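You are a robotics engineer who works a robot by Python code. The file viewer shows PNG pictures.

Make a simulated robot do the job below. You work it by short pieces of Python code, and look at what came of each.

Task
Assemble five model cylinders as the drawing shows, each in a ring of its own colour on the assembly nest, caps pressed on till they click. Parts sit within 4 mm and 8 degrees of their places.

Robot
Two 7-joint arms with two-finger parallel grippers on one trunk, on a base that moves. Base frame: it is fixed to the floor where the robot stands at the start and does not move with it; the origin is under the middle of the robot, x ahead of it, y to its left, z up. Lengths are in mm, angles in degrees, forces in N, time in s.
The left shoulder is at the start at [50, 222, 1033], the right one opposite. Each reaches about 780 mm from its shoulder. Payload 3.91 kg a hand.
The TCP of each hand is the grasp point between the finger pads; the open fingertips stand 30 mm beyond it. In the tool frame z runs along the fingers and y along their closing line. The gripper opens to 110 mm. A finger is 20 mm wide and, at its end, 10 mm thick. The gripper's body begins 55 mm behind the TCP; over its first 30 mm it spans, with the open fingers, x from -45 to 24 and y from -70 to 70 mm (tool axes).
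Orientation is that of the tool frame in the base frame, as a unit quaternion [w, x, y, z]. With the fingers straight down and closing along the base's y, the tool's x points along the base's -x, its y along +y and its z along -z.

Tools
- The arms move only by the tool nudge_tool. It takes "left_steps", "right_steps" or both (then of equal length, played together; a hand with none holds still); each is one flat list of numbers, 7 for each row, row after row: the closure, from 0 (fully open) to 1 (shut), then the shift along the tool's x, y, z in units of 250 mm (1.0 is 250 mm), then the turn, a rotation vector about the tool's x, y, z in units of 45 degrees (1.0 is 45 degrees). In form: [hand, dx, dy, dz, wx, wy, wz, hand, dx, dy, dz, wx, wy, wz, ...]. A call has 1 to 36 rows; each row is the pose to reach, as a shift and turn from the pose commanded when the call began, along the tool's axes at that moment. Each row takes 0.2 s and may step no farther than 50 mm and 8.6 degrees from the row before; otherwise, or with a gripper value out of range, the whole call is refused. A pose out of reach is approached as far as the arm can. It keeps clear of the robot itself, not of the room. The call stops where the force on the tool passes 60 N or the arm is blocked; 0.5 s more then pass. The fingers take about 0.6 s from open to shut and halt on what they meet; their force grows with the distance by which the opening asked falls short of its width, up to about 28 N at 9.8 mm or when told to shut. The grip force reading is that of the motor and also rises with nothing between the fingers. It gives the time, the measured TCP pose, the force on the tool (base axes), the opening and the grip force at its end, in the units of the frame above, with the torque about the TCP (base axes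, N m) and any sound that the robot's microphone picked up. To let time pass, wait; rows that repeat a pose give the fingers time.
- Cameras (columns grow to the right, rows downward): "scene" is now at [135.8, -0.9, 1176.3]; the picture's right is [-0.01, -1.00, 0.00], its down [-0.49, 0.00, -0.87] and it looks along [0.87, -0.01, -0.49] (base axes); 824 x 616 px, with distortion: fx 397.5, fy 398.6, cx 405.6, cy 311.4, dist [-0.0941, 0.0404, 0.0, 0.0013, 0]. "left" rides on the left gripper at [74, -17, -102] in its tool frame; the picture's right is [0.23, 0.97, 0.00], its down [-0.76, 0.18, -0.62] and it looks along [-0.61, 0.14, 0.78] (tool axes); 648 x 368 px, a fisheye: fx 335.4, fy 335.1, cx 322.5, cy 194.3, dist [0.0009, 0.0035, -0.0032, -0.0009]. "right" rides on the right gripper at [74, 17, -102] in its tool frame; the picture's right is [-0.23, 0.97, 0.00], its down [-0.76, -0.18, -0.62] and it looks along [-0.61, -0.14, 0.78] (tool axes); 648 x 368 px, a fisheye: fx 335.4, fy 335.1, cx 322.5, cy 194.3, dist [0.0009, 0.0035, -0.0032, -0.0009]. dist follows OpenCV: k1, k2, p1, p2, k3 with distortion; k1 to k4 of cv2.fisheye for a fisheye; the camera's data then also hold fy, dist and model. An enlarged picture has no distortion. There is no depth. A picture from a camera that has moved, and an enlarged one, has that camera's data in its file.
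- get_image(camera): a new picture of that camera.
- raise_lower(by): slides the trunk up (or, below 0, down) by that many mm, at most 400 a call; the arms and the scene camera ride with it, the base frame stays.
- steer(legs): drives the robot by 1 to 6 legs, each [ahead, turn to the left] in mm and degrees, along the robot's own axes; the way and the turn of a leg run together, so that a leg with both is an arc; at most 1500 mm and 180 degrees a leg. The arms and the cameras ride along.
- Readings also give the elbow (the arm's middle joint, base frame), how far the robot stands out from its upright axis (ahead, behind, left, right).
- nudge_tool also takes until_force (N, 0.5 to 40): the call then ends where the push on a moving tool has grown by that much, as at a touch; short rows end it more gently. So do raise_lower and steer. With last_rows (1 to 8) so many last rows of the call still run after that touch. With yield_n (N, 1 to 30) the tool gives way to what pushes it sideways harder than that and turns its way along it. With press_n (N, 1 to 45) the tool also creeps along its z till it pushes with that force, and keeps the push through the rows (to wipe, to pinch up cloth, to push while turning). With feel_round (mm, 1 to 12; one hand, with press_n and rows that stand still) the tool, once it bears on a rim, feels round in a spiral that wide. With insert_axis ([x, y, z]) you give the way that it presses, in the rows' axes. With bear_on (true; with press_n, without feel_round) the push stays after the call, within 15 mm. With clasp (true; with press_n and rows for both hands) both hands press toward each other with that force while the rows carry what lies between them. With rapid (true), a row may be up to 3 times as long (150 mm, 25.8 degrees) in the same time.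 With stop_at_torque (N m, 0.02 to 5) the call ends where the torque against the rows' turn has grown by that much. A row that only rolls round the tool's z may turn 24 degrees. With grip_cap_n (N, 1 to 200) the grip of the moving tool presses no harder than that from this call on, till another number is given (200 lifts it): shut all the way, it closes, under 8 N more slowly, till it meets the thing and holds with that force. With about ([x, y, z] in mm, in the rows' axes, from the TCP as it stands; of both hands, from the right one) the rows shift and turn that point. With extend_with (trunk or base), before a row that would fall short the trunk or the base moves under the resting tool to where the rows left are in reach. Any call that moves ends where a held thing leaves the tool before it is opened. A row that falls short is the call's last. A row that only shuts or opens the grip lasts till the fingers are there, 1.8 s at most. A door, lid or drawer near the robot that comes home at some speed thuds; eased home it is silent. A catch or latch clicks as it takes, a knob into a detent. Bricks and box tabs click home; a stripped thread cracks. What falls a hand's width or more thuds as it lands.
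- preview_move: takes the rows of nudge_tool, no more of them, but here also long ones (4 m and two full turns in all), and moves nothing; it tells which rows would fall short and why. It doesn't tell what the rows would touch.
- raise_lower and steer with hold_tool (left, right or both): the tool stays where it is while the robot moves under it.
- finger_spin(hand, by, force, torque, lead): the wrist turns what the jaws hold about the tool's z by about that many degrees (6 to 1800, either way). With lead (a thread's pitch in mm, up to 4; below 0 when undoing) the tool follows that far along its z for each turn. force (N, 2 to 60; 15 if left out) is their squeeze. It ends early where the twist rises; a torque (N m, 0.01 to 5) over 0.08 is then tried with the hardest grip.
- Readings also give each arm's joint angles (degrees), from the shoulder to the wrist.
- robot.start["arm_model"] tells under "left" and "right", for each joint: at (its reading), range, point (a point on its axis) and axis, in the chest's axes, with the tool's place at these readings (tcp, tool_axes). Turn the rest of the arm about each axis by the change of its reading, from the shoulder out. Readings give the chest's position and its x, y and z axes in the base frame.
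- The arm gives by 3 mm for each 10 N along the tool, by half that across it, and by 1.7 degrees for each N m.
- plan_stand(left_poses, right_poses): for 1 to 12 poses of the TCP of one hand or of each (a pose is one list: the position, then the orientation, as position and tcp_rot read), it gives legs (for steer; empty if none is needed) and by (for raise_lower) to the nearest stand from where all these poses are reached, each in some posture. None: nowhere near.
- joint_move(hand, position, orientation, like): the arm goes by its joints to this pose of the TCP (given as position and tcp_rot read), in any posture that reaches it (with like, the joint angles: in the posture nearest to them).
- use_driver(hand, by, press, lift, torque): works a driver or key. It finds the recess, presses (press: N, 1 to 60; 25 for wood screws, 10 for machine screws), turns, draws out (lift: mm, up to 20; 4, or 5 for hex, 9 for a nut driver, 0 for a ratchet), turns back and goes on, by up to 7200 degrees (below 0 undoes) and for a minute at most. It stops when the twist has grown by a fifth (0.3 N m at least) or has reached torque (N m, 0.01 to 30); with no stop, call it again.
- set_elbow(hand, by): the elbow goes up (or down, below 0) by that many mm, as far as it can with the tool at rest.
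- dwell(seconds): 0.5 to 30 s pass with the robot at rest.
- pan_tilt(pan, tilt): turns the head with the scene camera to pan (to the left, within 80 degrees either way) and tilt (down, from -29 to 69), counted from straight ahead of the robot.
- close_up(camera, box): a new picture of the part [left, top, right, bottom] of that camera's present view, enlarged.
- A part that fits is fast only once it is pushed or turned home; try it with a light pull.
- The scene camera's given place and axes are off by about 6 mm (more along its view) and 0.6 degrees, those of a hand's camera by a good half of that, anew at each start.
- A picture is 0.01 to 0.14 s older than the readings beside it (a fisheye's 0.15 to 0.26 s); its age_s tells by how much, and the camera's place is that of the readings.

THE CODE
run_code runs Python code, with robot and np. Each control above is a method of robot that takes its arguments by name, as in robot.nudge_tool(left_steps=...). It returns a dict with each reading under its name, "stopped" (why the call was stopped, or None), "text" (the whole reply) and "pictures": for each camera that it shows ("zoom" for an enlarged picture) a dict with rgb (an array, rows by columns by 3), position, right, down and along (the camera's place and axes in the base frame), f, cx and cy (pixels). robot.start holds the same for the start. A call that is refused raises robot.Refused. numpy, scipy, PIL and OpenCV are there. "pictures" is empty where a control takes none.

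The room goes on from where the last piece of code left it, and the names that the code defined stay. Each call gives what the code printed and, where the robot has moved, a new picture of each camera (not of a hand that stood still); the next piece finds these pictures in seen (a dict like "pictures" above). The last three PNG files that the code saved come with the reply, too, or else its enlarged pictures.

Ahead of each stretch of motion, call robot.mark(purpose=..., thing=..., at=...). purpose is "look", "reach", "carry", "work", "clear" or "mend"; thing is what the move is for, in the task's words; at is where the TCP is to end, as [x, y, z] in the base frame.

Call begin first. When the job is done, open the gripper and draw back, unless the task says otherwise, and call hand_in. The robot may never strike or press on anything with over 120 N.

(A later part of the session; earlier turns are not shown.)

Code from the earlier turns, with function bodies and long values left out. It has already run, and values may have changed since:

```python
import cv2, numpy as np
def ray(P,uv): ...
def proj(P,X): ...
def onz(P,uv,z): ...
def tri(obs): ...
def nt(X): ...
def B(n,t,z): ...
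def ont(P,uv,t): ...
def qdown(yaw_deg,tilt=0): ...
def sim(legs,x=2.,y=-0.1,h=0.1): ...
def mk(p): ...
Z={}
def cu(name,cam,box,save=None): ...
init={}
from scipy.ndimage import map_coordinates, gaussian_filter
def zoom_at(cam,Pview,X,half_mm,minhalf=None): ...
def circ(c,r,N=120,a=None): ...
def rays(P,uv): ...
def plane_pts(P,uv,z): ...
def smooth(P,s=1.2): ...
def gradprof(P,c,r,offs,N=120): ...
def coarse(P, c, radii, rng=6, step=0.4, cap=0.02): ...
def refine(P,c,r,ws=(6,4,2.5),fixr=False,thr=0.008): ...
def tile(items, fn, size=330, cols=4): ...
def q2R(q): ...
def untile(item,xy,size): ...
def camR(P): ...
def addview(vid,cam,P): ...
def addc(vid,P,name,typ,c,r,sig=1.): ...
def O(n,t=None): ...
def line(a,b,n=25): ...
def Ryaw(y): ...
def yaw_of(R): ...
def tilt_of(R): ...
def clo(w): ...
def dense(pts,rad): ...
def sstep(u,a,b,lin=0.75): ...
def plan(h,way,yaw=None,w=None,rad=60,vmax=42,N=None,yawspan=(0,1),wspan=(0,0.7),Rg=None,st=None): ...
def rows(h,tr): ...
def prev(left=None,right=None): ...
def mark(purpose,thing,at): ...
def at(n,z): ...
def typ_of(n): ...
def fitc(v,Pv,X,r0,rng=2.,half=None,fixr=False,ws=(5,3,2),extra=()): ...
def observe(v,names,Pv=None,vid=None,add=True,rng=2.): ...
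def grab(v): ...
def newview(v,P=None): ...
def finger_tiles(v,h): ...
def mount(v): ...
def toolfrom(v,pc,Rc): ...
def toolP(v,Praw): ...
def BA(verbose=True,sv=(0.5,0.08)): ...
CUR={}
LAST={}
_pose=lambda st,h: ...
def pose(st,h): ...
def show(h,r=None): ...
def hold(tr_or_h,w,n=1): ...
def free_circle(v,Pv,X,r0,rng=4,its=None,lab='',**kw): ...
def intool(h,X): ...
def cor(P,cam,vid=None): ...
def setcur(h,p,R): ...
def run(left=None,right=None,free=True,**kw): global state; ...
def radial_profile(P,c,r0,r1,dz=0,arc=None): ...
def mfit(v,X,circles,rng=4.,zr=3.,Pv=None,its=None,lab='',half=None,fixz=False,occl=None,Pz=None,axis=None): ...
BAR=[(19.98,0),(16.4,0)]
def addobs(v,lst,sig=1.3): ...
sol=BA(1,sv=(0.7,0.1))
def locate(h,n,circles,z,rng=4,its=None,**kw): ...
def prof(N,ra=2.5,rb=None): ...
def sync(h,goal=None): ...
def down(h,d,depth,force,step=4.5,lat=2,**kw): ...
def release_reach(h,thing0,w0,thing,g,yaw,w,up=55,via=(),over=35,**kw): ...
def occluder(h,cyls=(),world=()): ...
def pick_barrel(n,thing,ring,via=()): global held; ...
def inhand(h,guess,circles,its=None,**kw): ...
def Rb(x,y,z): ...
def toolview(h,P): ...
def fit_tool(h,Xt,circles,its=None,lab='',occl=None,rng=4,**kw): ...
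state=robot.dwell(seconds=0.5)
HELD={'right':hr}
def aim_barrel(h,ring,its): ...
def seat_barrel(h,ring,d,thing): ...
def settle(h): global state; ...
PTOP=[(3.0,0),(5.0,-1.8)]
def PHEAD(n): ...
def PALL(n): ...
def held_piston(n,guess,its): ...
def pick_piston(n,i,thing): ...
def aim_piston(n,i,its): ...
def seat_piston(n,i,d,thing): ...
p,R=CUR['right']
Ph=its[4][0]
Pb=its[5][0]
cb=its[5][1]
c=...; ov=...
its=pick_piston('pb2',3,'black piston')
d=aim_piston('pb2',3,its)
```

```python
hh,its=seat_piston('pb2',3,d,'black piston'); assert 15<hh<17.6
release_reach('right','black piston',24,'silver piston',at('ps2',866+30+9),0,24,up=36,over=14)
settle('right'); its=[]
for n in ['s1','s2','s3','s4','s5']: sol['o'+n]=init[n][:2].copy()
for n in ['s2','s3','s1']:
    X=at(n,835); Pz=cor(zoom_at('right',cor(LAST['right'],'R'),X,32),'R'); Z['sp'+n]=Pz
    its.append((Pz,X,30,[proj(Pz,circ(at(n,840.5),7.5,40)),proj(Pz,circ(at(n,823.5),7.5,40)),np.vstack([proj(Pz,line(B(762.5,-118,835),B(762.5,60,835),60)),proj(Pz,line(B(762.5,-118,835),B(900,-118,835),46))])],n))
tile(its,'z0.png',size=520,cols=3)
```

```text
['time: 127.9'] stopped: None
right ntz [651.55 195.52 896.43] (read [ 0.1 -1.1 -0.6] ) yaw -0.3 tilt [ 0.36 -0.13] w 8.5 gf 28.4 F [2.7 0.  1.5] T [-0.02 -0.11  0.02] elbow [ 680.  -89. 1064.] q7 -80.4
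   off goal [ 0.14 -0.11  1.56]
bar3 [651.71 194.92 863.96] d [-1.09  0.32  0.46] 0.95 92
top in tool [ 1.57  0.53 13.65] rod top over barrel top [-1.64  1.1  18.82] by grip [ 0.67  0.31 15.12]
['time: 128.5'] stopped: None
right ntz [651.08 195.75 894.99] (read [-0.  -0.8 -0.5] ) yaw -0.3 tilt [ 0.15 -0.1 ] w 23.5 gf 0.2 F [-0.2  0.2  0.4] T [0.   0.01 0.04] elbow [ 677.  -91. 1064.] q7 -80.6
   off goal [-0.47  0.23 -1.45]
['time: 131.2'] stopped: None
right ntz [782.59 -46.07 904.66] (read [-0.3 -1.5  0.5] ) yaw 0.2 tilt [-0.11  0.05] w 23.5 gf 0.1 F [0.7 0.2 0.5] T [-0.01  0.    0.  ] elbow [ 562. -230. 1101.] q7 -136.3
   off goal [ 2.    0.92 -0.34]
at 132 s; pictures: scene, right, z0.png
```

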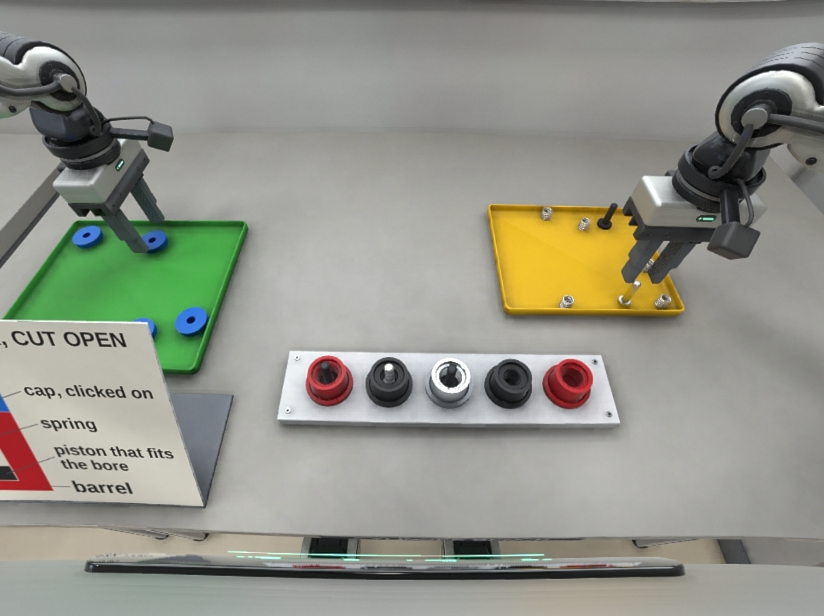

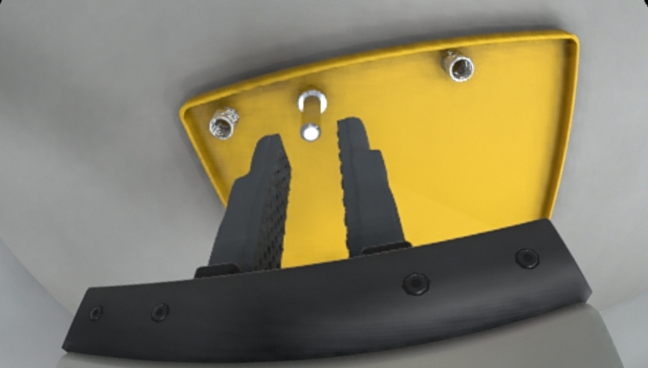

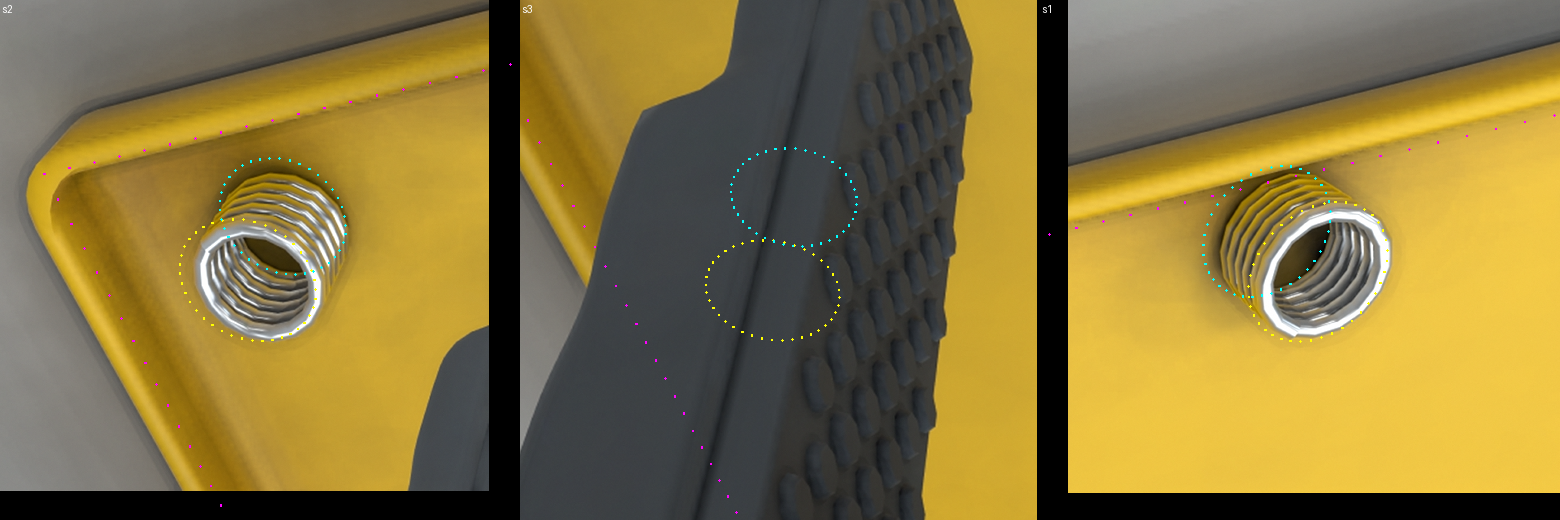

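```python
Ps=grab('S')
for i in (1,2,3):
    c,s,k=mfit('S',at('bar%d'%i,863),BAR,rng=1.5,Pv=Ps); ct,s1,k1=mfit('S',c+[0,0,16.3],PTOP,rng=2,fixz=True,Pv=Ps); print(i,nt(c),'rod off',nt(ct-c),s1)
def held_piston(n,guess,its):
    p,R=CUR['right']; X=p+R@np.array(guess,float)
    Pz=cor(zoom_at('right',cor(LAST['right'],'R'),X-[0,0,20],34),'R')
    oc=occluder('right',[(guess[0],guess[1],4.6,guess[2]+2.5,guess[2]+36)])
    c,s,k=mfit('R',X,PALL(n),rng=2,zr=2,Pz=Pz,occl=oc,fixz=n[1]=='s')
    ct,s1,k1=mfit('R',c,PTOP,rng=1,fixz=True,Pz=Pz,its=its,lab='top',occl=occluder('right'))
    t=intool('right',ct); oc=occluder('right',[(t[0],t[1],5,t[2],t[2]+36)])
    ch,s2,k2=mfit('R',c-[0,0,36.6],PHEAD(n),rng=2,fixz=True,Pz=Pz,its=its,lab='head',occl=oc)
    hd=intool('right',ch); print('held top',t,'head',hd,(s,k),(s1,k1),(s2,k2)); return t,hd
its=pick_piston('ps2',4,'silver piston')
d=aim_piston('ps2',4,its)
tile(its,'z0.png',size=420,cols=3)
```

```text
1 [653.02 326.24 863.01] rod off [-0.2  -0.58 16.3 ] 0.98
2 [652.64 260.   863.  ] rod off [-0.1  -0.43 16.3 ] 0.75
3 [652.44 194.8  862.99] rod off [-0.42  0.33 16.3 ] 0.97
ps2 [780.72 -47.07 866.61] d [ 0.13 -0.08  0.61] 0.91 261
['time: 133.0'] stopped: None
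right ntz [780.32 -46.06 882.34] (read [ 0.2 -2.4 -0.4] ) yaw 0.4 tilt [-0.19  0.09] w 8.8 gf 28.1 F [-0.1  0.2  0.4] T [-0.03 -0.02  0.02] elbow [ 562. -231. 1094.] q7 -136.5
   off goal [-0.41  1.01 -1.16]
held top [-1.47 -0.18 17.49] head [-1.18 -0.53 54.1 ] (0.87, 144) (0.91, 85) (0.93, 73)
['time: 135.8'] stopped: None
right ntz [649.93 127.77 929.01] (read [ 0.8  0.1 -0.4] ) yaw -0.1 tilt [-0.06 -0.07] w 8.8 gf 27.9 F [ 0.4 -0.7 -1. ] T [-0.01  0.04  0.02] elbow [ 644. -158. 1091.] q7 -87.4
   off goal [-1.39 -1.17  0.41]
held top [-1.47 -0.17 17.49] head [-1.22 -0.48 54.1 ] (0.73, 122) (0.79, 68) (0.91, 77)
bar4 [651.1  128.38 863.49] d [-1.4  -0.02 -0.01] 0.9 149
move [-0.02  1.43 -5.35]
at 136 s; pictures: scene, right, z0.png
```

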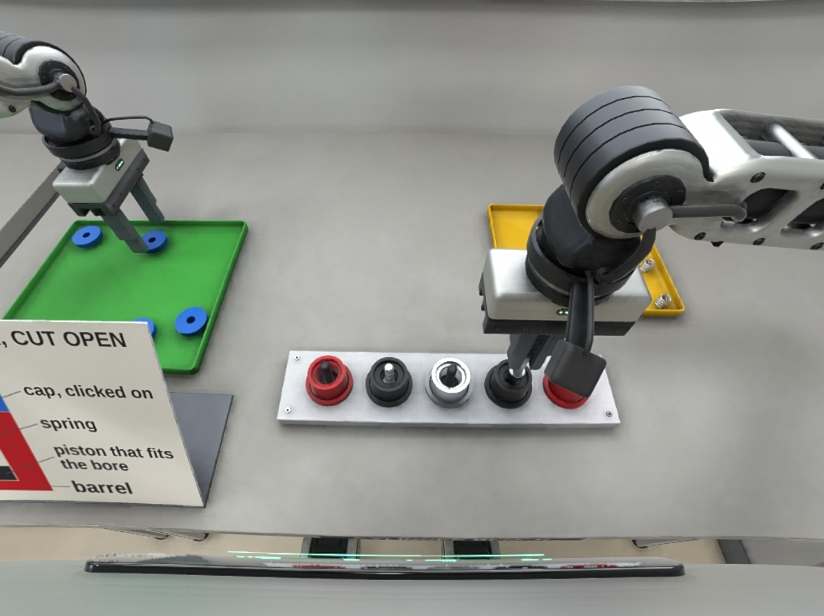

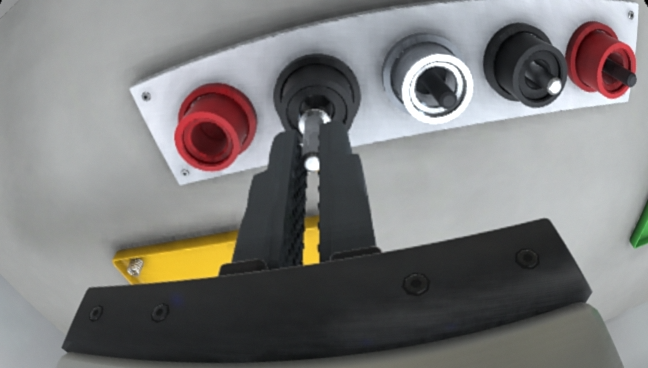

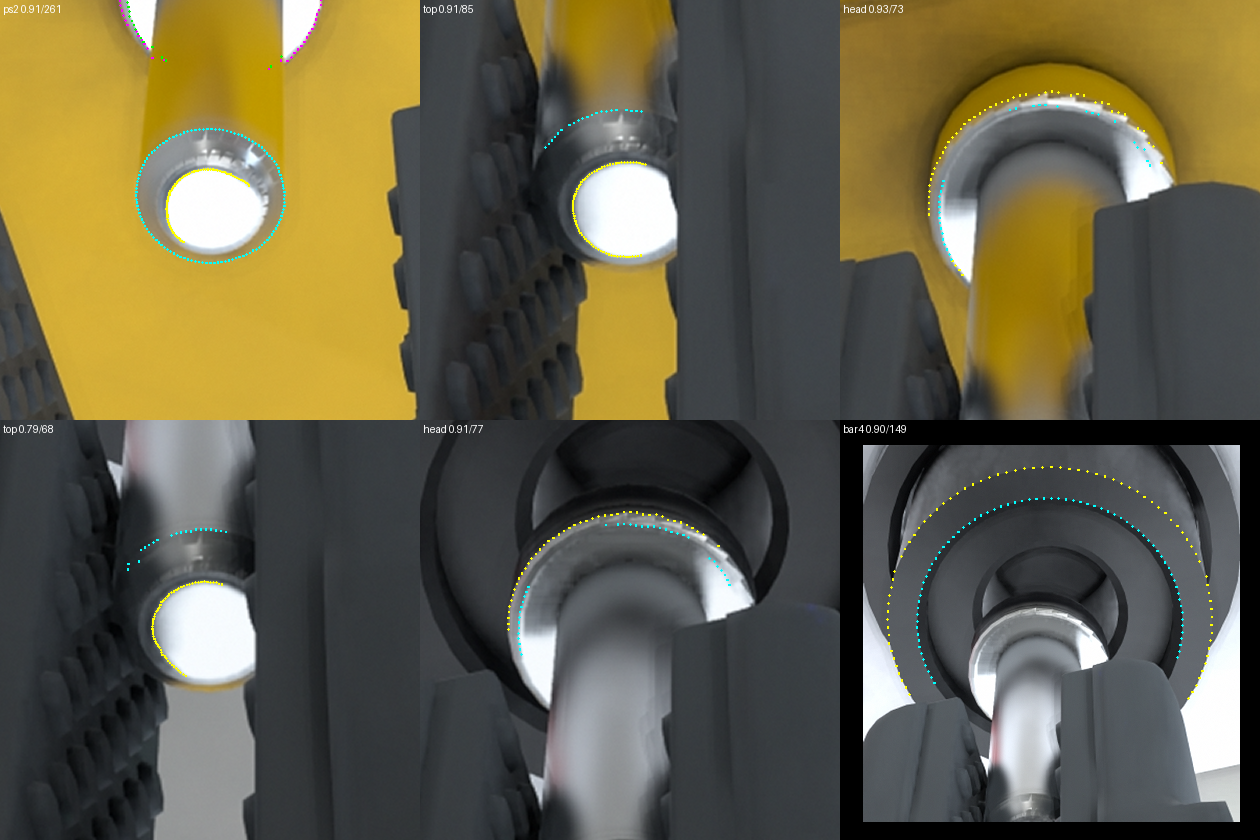

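```python
hh,its=seat_piston('ps2',4,d+B(-0.2,-0.15,0),'silver piston'); assert 14.5<hh<17.6
release_reach('right','silver piston',24,'black piston',at('pb3',866+30+9),0,24,up=36,over=14)
settle('right')
its=pick_piston('pb3',5,'black piston')
d=aim_piston('pb3',5,its)
tile(its,'z0.png',size=420,cols=3)
```

```text
['time: 138.3'] stopped: None
right ntz [652.4  129.32 895.95] (read [ 0.7 -0.2  0.3] ) yaw -0.2 tilt [-0.02 -0.13] w 8.8 gf 28.1 F [-0.9 -1.   4.9] T [ 0.    0.01 -0.01] elbow [ 639. -159. 1072.] q7 -88.6
   off goal [2.6  0.46 1.86]
bar4 [652.36 129.23 863.7 ] d [-0.14  0.83  0.2 ] 0.9 90
top in tool [ 2.18  0.7  11.24] rod top over barrel top [-2.14  0.78 21.01] by grip [ 1.51 -0.11 14.75]
['time: 138.9'] stopped: None
right ntz [651.97 128.62 895.36] (read [ 0.7 -1.3 -1.1] ) yaw -0.2 tilt [-0.04 -0.11] w 23.8 gf 0.1 F [-0.3  0.3  0.4] T [ 0.04 -0.02 -0.01] elbow [ 639. -159. 1072.] q7 -88.6
   off goal [-0.43 -0.71 -0.59]
['time: 141.9'] stopped: None
right ntz [928.8  -61.77 904.11] (read [ 0.2 -0.4  0.2] ) yaw -0.1 tilt [0.1  0.05] w 23.8 gf 0.1 F [ 0.1 -0.5  0.3] T [-0.02  0.01 -0.01] elbow [ 653. -148. 1101.] q7 -158.4
   off goal [-0.02 -0.11 -0.89]
pb3 [928.88 -62.34 865.34] d [ 0.06 -0.68 -0.66] 0.97 374
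['time: 143.6'] stopped: None
right ntz [928.84 -62.49 883.13] (read [ 0.5 -1.4  0.6] ) yaw -0.2 tilt [0.21 0.11] w 8.6 gf 27.9 F [ 0.2  0.  -1.3] T [ 0.    0.   -0.02] elbow [ 652. -149. 1090.] q7 -159.0
   off goal [-0.05 -0.15 -0.37]
held top [-0.08 -0.23 17.08] head [-0.07 -0.07 53.68] (0.95, 156) (0.96, 94) (0.98, 114)
['time: 146.7'] stopped: None
right ntz [652.75  60.68 930.01] (read [-1.1 -0.9 -0.4] ) yaw 0.1 tilt [-0.02 -0.04] w 8.6 gf 28.2 F [-0.4 -0.1 -0.4] T [ 0.01 -0.01 -0.01] elbow [ 582. -221. 1096.] q7 -100.4
   off goal [-0.79 -1.59  1.83]
held top [ 0.1   0.02 16.61] head [ 0.07  0.01 53.21] (0.96, 218) (1.0, 110) (0.95, 116)
bar5 [653.31  62.69 864.56] d [-0.29  0.49  1.06] 0.96 155
move [ 0.6   2.04 -6.33]
at 147 s; pictures: scene, right, z0.png
```

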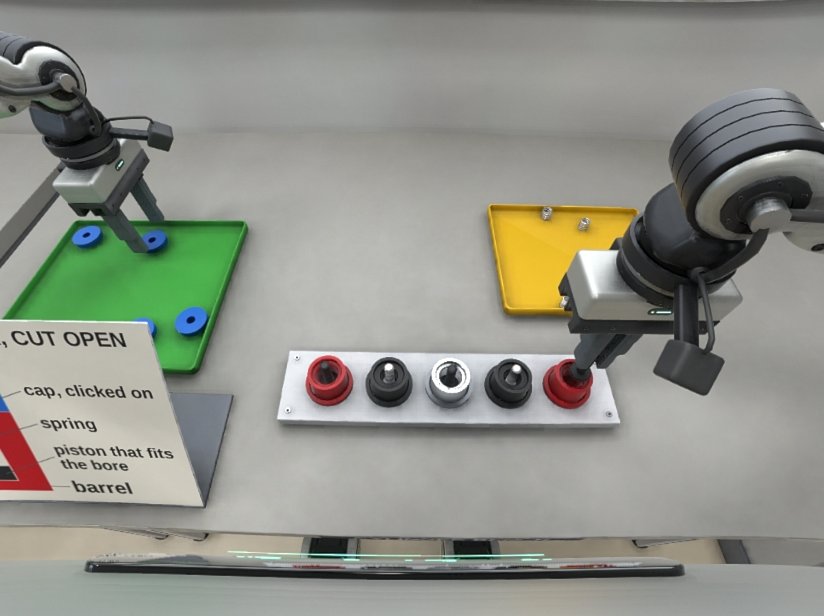

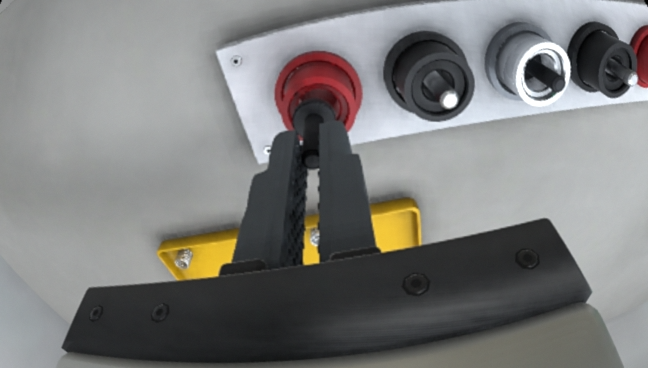

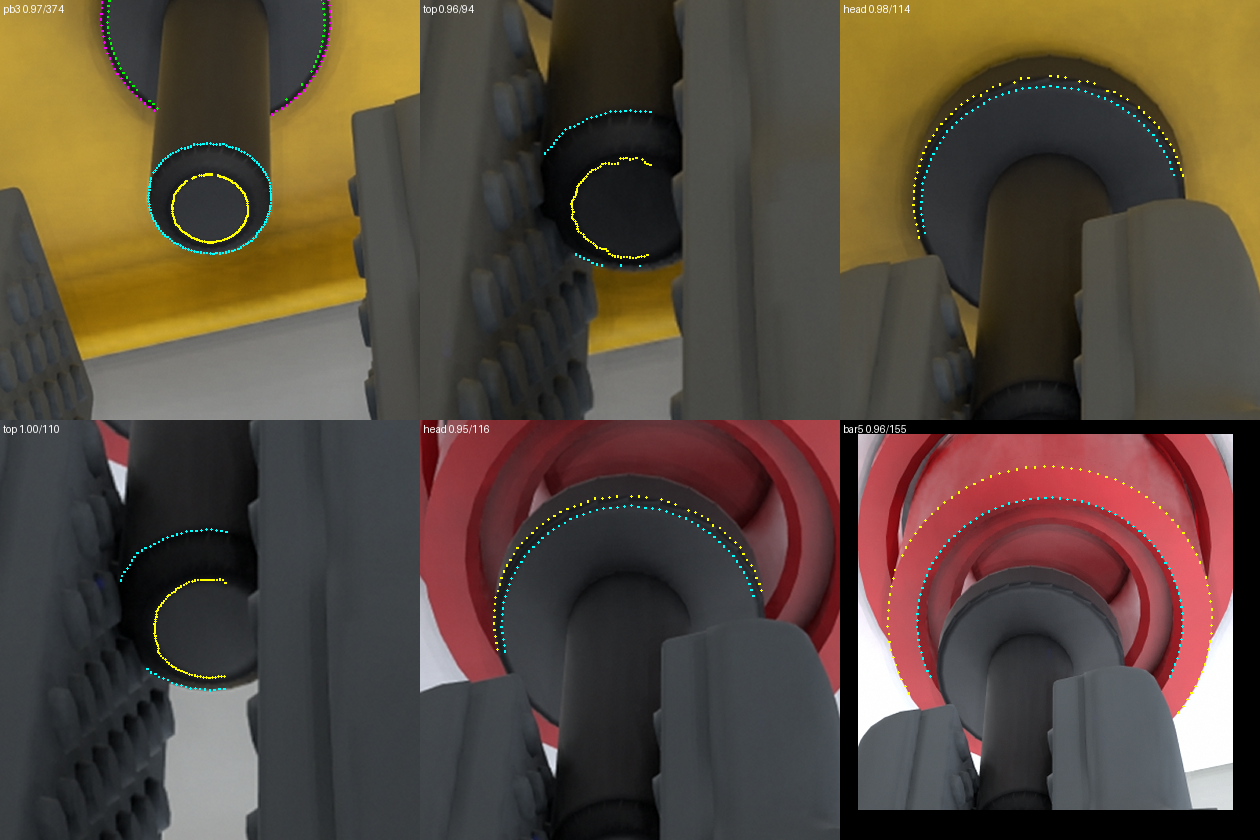

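```python
hh,its=seat_piston('pb3',5,d+[0,0,0.8],'black piston'); assert 14.5<hh<17.6
release_reach('right','black piston',24,'spring',at('s1',840+30+9)+B(0.5,1,0),0,24,up=34,over=40)
settle('right')
X=at('s1',834); Pz=cor(zoom_at('right',cor(LAST['right'],'R'),X,18,minhalf=25),'R'); Z['s1']=Pz
c,s,k=mfit('R',at('s1',839.5),[(7.0,-0.3),(5.7,-0.3)],rng=3,zr=2,Pz=Pz); print(nt(c),s,k)
tile([(Pz,c-[0,0,6],17,[proj(Pz,circ(c,7,40)),proj(Pz,circ(c,5.7,40)),proj(Pz,circ(c-[0,0,15],7,40))],'')],'z0.png',size=900,cols=1)
```

```text
['time: 149.6', "stopped in row 8 (right hand): the force on the tool changed by as much as was asked; the commanded pose now lies on the row's line, as far along as the tool got"] stopped: stopped in row 8 (right hand): the force on the tool changed by as much as was asked; the commanded pose now lies on the row's line, as far along as the tool got
right ntz [653.49  64.53 897.05] (read [-0.1 -1.2 -0.7] ) yaw 0.3 tilt [-0.02 -0.13] w 8.6 gf 28.1 F [-0.1 -0.2  0.7] T [ 0.02 -0.03 -0.01] elbow [ 584. -217. 1083.] q7 -100.7
   off goal [0.03 1.82 1.99]
bar5 [653.12  63.99 864.19] d [-0.48  1.79  0.69] 0.9 91
top in tool [ 0.69  0.24 15.62] rod top over barrel top [-0.33  0.74 17.24] by grip [ 0.26  0.52 16.25]
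['time: 150.2'] stopped: None
right ntz [653.48  64.53 896.99] (read [-0.1 -1.2 -0.6] ) yaw 0.3 tilt [-0.02 -0.13] w 23.7 gf 0.1 F [ 0.6 -0.1 -0.6] T [ 0.02  0.01 -0.01] elbow [ 584. -217. 1083.] q7 -100.7
   off goal [-0.01 -0.   -0.06]
['time: 151.9'] stopped: None
right ntz [771.96  33.4  879.46] (read [-0.5 -0.9  0.1] ) yaw -0.1 tilt [-0.02  0.07] w 23.7 gf 0.0 F [ 0.6 -0.2 -0.6] T [ 0.01  0.03 -0.01] elbow [ 600. -201. 1079.] q7 -122.1
   off goal [-0.37 -1.28  0.46]
[771.35  35.27 842.03] 0.93 131
at 152 s; pictures: scene, right, z0.png
```

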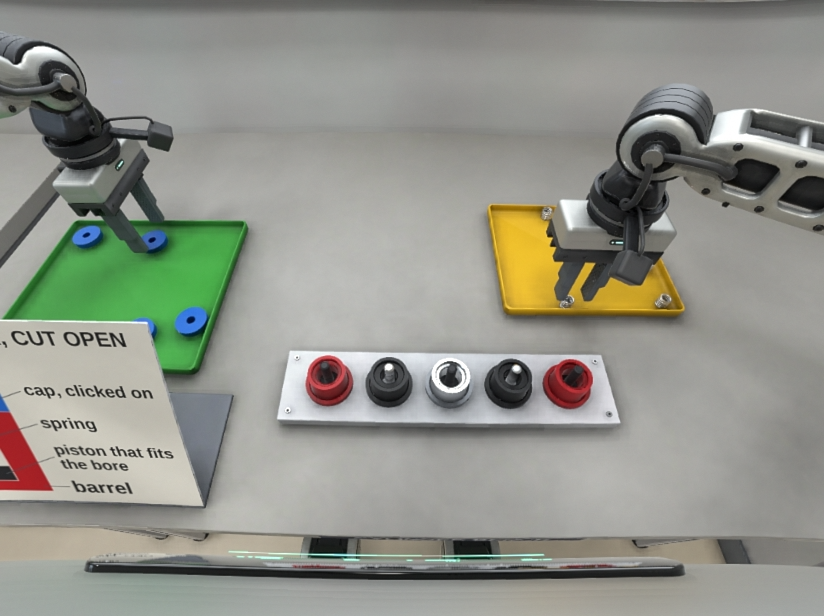

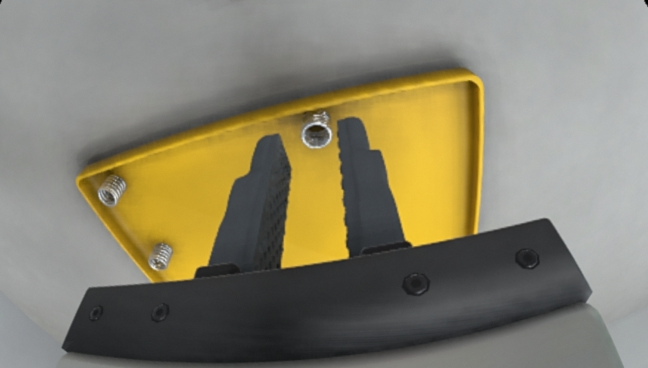

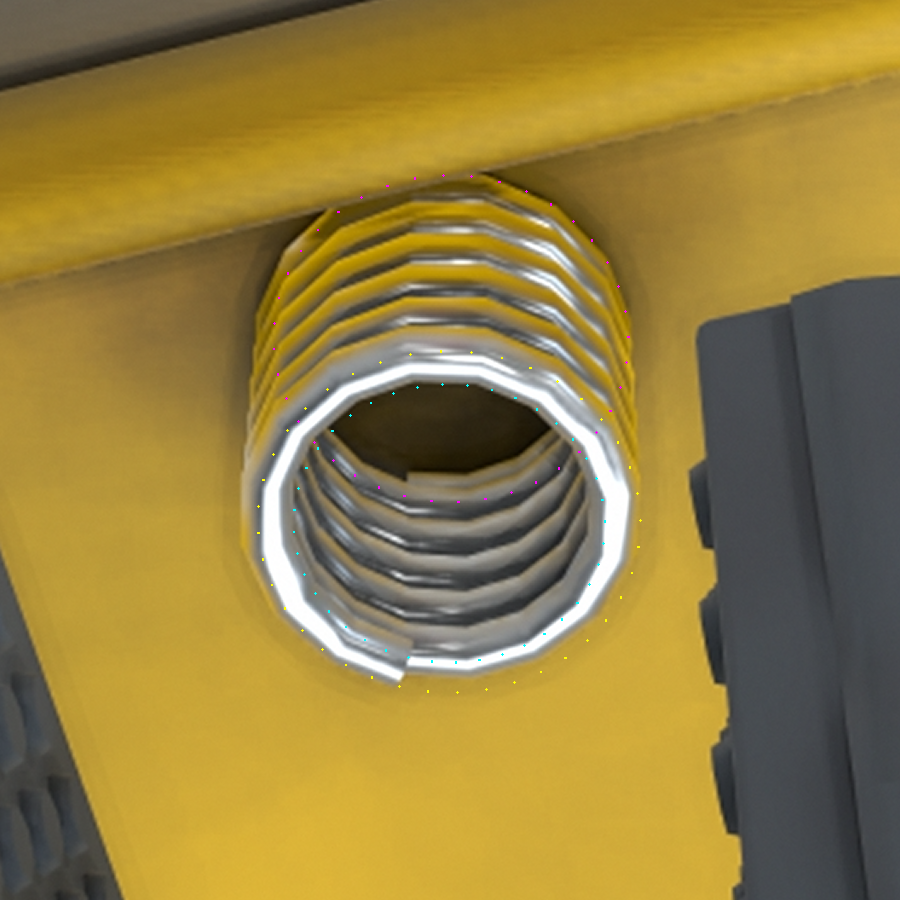

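```python
SP=dict(R=6.45,pitch=2.45)
def helix(c,phi,turns=1.,N=80,R=None,pitch=None):
    R=R or SP['R'];pitch=pitch or SP['pitch']
    u=np.linspace(0,turns,int(N*turns)); a=phi-2*np.pi*u
    return np.array(c)+np.stack([R*np.cos(a),R*np.sin(a),-pitch*u],1)
def fit_spring(P,X,rng=3,occl=None,phis=None,R=None):
    """X: axis point at the height of the wire's upper end; fits x, y and the phase from the bright top turn"""
    sc=np.linalg.norm(X-P['position'])/P['f']
    g0=P['rgb'].min(2).astype(float)/255
    im=gaussian_filter(g0,0.22/sc)-0.8*gaussian_filter(g0,0.9/sc)
    H,W=im.shape; best=(-9,)
    c0=np.array(X,float); ph=np.radians(np.arange(0,360,15)) if phis is None else phis
    for r_,st in [(rng,0.25),(0.3,0.05)]:
        g=np.arange(-r_,r_+1e-6,st); D=np.array([(a,b,0) for a in g for b in g]); best=(-9,)
        for phi in ph:
            Y=helix(c0,phi,R=R)
            if occl is not None: Y=Y[~occl(P,Y)]
            p=proj(P,(Y[None]+D[:,None]).reshape(-1,3)).reshape(len(D),len(Y),2)
            s=im[np.clip(p[...,1].round().astype(int),0,H-1),np.clip(p[...,0].round().astype(int),0,W-1)].mean(1); k=s.argmax()
            if s[k]>best[0]: best=(s[k],c0+D[k],phi)
        c0=best[1]; ph=best[2]+np.radians(np.arange(-15,16,5))
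    return best[1],best[2],round(float(best[0]),3)
for R_ in (6.2,6.35,6.5,6.65): print(R_,[ (nt(c_),round(np.degrees(ph_)),s_) for c_,ph_,s_ in [fit_spring(Pz,at('s1',840),R=R_)]])
c,phi,s=fit_spring(Pz,at('s1',840))
Ps=grab('S'); its=[(Pz,c-[0,0,6],15,[proj(Pz,helix(c,phi,6))],'')]
for n in ['s1','s2','s4','s5']:
    P=cor(zoom_at('scene',cor(Ps,'S'),at(n,834),14,minhalf=25),'S'); cs,ph,s_=fit_spring(P,at(n,840),rng=3); print(n,nt(cs),round(np.degrees(ph)),s_)
    if n=='s1': X,e=tri([(P,proj(P,cs)[0]),(Pz,proj(Pz,c)[0])]); print('tri',nt(X),e)
    its.append((P,cs-[0,0,7],15,[proj(P,helix(cs,ph,6,N=30))],n))
tile(its,'z0.png',size=520,cols=3)
```

```text
6.2 [(array([772.77,  34.43, 840.  ]), 45, 0.379)]
6.35 [(array([772.85,  34.67, 840.  ]), 285, 0.379)]
6.5 [(array([772.8 ,  34.57, 840.  ]), 225, 0.409)]
6.65 [(array([772.83,  34.53, 840.  ]), 225, 0.399)]
s1 [772.19  34.77 840.  ] 210 0.206
tri [772.99  34.4  839.19] [0.2, 0.2]
s2 [777.89 -98.51 840.  ] 195 0.27
s4 [921.63 -22.18 840.  ] 155 0.128
s5 [941.38  28.75 840.  ] 30 0.289
at 152 s; pictures: z0.png
```

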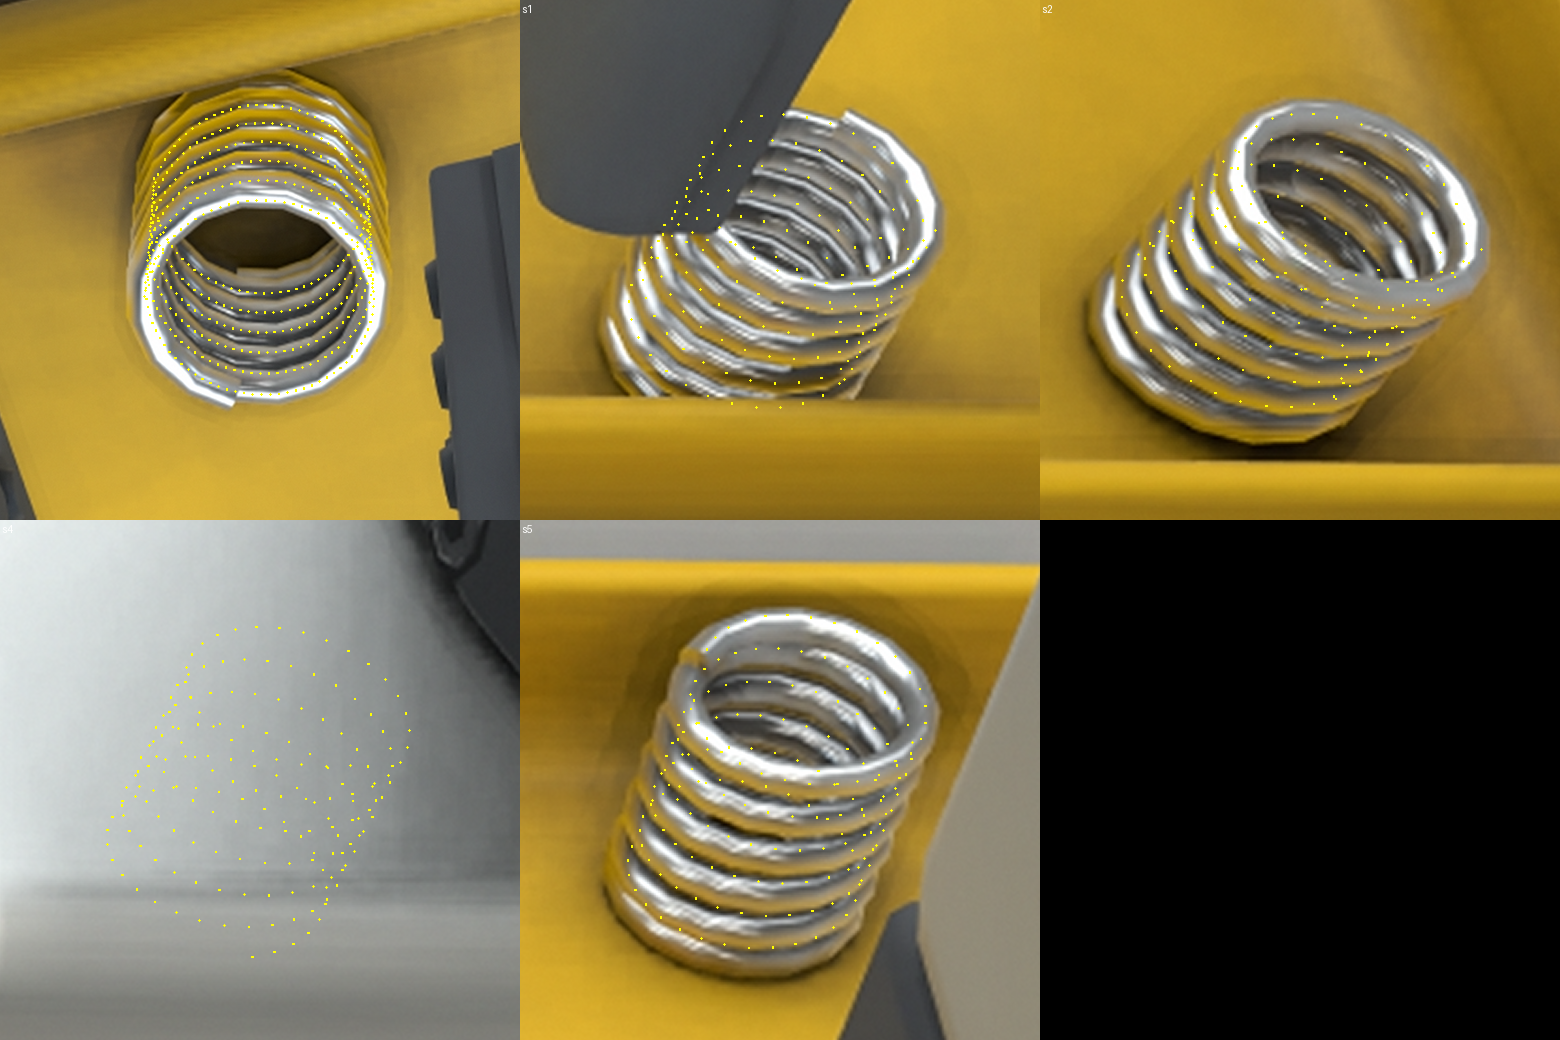

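```python
SP['R']=6.55
ROD={}
def measure_rods(idx=range(1,6)):
    Ps=grab('S')
    for i in idx:
        c,s,k=mfit('S',at('bar%d'%i,863),BAR,rng=1.5,fixz=True,Pv=Ps); ct,s1,k1=mfit('S',c+[0,0,16.3],PTOP,rng=2,fixz=True,Pv=Ps)
        print(i,nt(c),s,'rod off',nt(ct-c),s1)
        if s>0.7 and s1>0.55: ROD[i]=(ct-c)*[1,1,0]; sol['obar%d'%i]=c[:2]
measure_rods()
def look_spring(X,its,rng=3,lab=''):
    P=cor(zoom_at('right',cor(LAST['right'],'R'),X-[0,0,5],16,minhalf=25),'R')
    c,phi,s=fit_spring(P,X,rng=rng,occl=occluder('right')); its.append((P,c-[0,0,5],15,[proj(P,helix(c,phi,1)),proj(P,circ(c-[0,0,16],7.3,30))],lab)); return c,s
def pick_spring(n,i,off=(0,0),depth=7,yaw=0,its=None,via=()):
    its=[] if its is None else its
    c,s=look_spring(at(n,840),its,lab=n); print(n,nt(c),s); assert s>0.15
    g=np.r_[c[:2],840+30-depth]+B(*off,0); p,R=CUR['right']
    tr=plan('right',[np.r_[g[:2],p[2]-6],g],vmax=8,rad=4)
    mark('reach','spring',g); r=run(right=tr+hold(tr,8))
    assert 11<state['right_grip_width']<16 and not r['stopped']
    p,R=CUR['right']; X=np.r_[c[:2],p[2]-(30-depth)]
    c2,s=look_spring(X,its,rng=2,lab='held'); t=HELD['right']=intool('right',c2); print('held',t,s)
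    g=at('bar%d'%i,885+16.5+t[2])+ROD.get(i,0)-np.r_[(Ryaw(yaw)@t)[:2],0]
    tr=plan('right',[p+[0,0,32]]+[B(*v) for v in via]+[g+B(60,-15,4),g+B(10,0,2),g],yaw=yaw,rad=[0,20]+[40]*len(via)+[50,8,0],vmax=36,yawspan=(0.1,0.8))
    mark('carry','spring',g); r=run(right=tr); assert not r['stopped']
    return its
def aim_spring(i,its):
    settle('right'); p,R=CUR['right']
    c2,s=look_spring(p+R@HELD['right'],its,rng=1.5,lab='held'); t=HELD['right']=intool('right',c2); print('held',t,s)
    cb,s,k=locate('right','bar%d'%i,BAR,863.5,rng=3.5,zr=2,its=its,occl=occluder('right',[(t[0],t[1],7.5,t[2],t[2]+17)],world=[(at('bar%d'%i,0),6,850,880)]))
    d=cb+ROD.get(i,0)-(p+R@np.array([t[0],0.5*t[1],t[2]+16.5])); print('move',nt(d)); return d
its=pick_spring('s1',1,off=(3,0)); d=aim_spring(1,its)
tile(its,'z0.png',size=400,cols=4)
```

```text
1 [652.99 326.23 863.  ] 0.99 rod off [-0.14 -0.64 16.3 ] 0.98
2 [652.61 259.99 863.  ] 0.92 rod off [-0.15 -0.41 16.3 ] 0.73
3 [652.39 194.8  863.  ] 1.0 rod off [-0.45  0.37 16.3 ] 0.98
4 [652.74 128.57 863.  ] 0.97 rod off [ 0.49 -0.05 16.3 ] 0.84
5 [653.28  62.74 863.  ] 0.99 rod off [-0.08  0.62 16.3 ] 0.89
s1 [772.76  34.54 840.  ] 0.41
['time: 153.9'] stopped: None
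right ntz [776.23  34.85 861.5 ] (read [0.2 0.1 0.3] ) yaw -0.2 tilt [-0.03  0.13] w 13.5 gf 17.4 F [-1.1  0.1 -0.3] T [ 0.02  0.01 -0.01] elbow [ 604. -195. 1072.] q7 -122.9
   off goal [ 0.48  0.31 -1.5 ]
held [ 2.66 -0.13 23.  ] 0.331
['time: 157.3'] stopped: None
right ntz [655.48 325.45 926.81] (read [ 0.8 -0.7 -1.5] ) yaw -0.1 tilt [-0.    0.03] w 13.5 gf 17.2 F [ 0.9  1.6 -0.4] T [0.03 0.01 0.  ] elbow [ 703.   41. 1076.] q7 -76.2
   off goal [-0.02 -0.27  2.31]
held [ 3.77  0.09 23.  ] 0.308
bar1 [652.56 326.25 864.69] d [-0.42  0.02  1.19] 0.96 144
move [  0.96   0.01 -22.69]
at 158 s; pictures: scene, right, z0.png
```

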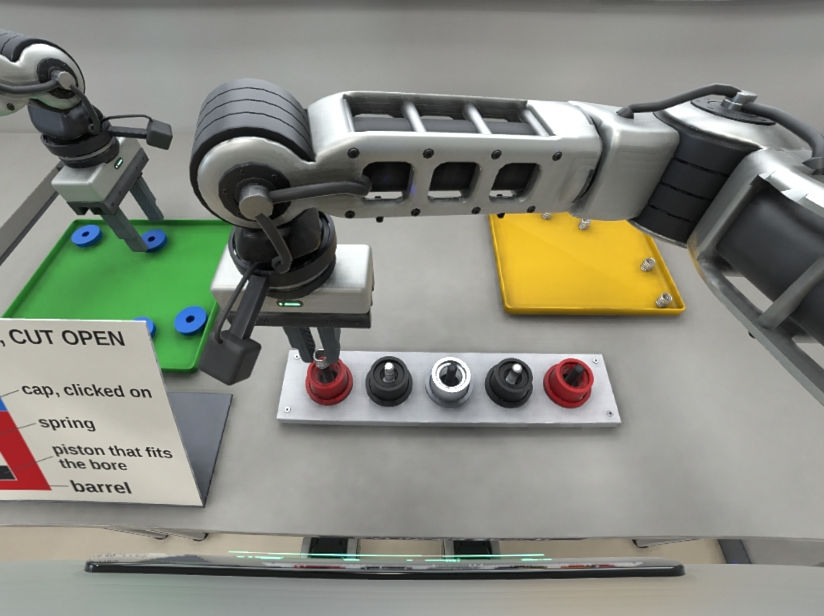

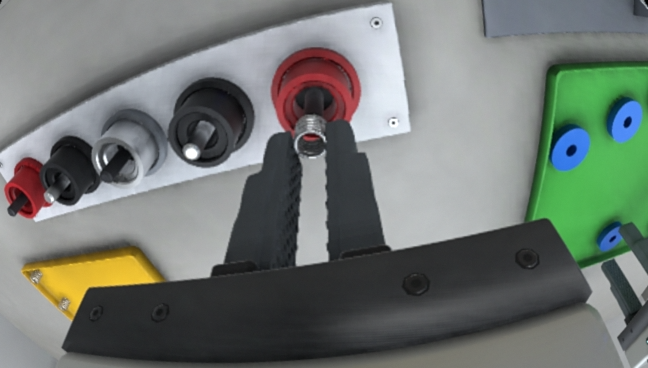

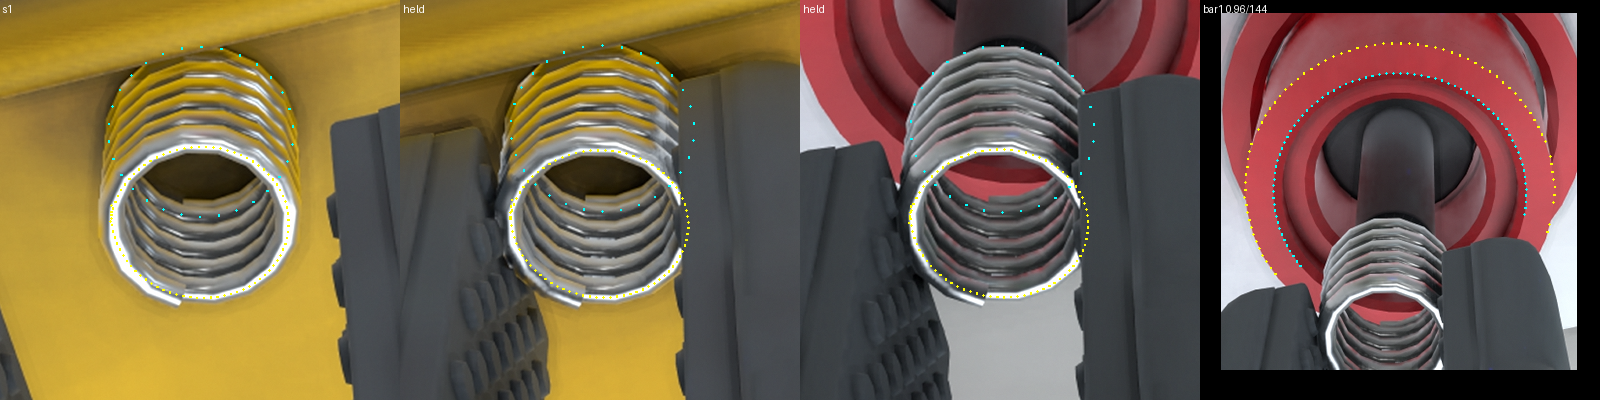

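```python
p,R=CUR['right']; X=p+R@HELD['right']; Ps=grab('S')
P=cor(zoom_at('scene',cor(Ps,'S'),X-[0,0,12],26,minhalf=25),'S')
cs,ph,s_=fit_spring(P,X,rng=3,occl=occluder('right')); print(nt(cs),s_,nt(X))
Xt,e=tri([(P,proj(P,cs)[0]),(its[2][0],proj(its[2][0],X)[0])]); print(nt(Xt),e,intool('right',Xt))
fg=sol['fing'];w=state['right_grip_width']/2
pts=proj(P,[p+R@np.array([sx*fg[0],sy*(w+fg[1]),fg[2]]) for sx in (1,-1) for sy in (1,-1)])
tile([(P,X-[0,0,12],24,[proj(P,helix(X,ph,1)),proj(P,circ(X-[0,0,16],7.3,30)),pts],''),(its[2][0],X-[0,0,6],15,[],'')],'z0.png',size=750,cols=2)
```

```text
[651.33 324.76 903.88] 0.39 [651.47 325.63 903.88]
[652.56 325.28 901.78] [0.1, 0.1] [ 2.68 -0.25 25.1 ]
at 158 s; pictures: z0.png
```

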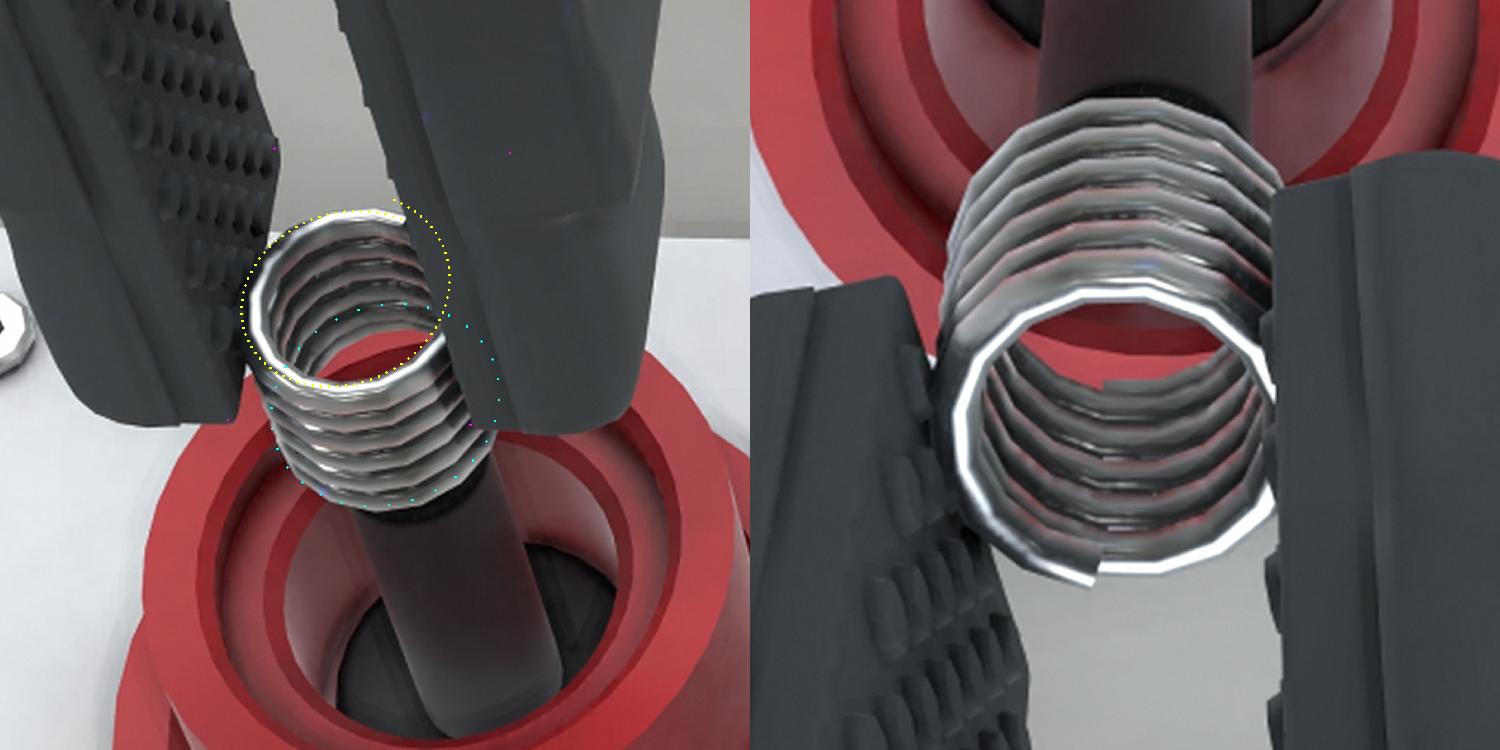

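```python
def seat_spring(i,d,ztop):
    p,R=CUR['right']; dep=p[2]-(ztop+31.7)
    mark('carry','spring',p+np.r_[d[:2],-dep])
    r=down('right',d,dep,3.5,lat=1); return r
r=seat_spring(1,B(0.1,0.1,0),864.7)
its=[];p,R=CUR['right']; c2,s=look_spring(p+R@np.array([2.7,0,25.1]),its,rng=2.5,lab='held'); print(intool('right',c2),s)
tile(its,'z0.png',size=600,cols=1)
```

```text
['time: 159.7'] stopped: None
right ntz [655.07 325.62 895.32] (read [ 1.1 -0.9 -0.9] ) yaw -0.1 tilt [-0.03  0.13] w 13.5 gf 17.5 F [0. 0. 0.] T [ 0.01  0.01 -0.02] elbow [ 701.   40. 1060.] q7 -76.9
   off goal [-0.28  0.02 -1.08]
[ 2.88 -0.18 25.1 ] 0.229
at 160 s; pictures: scene, right, z0.png
```

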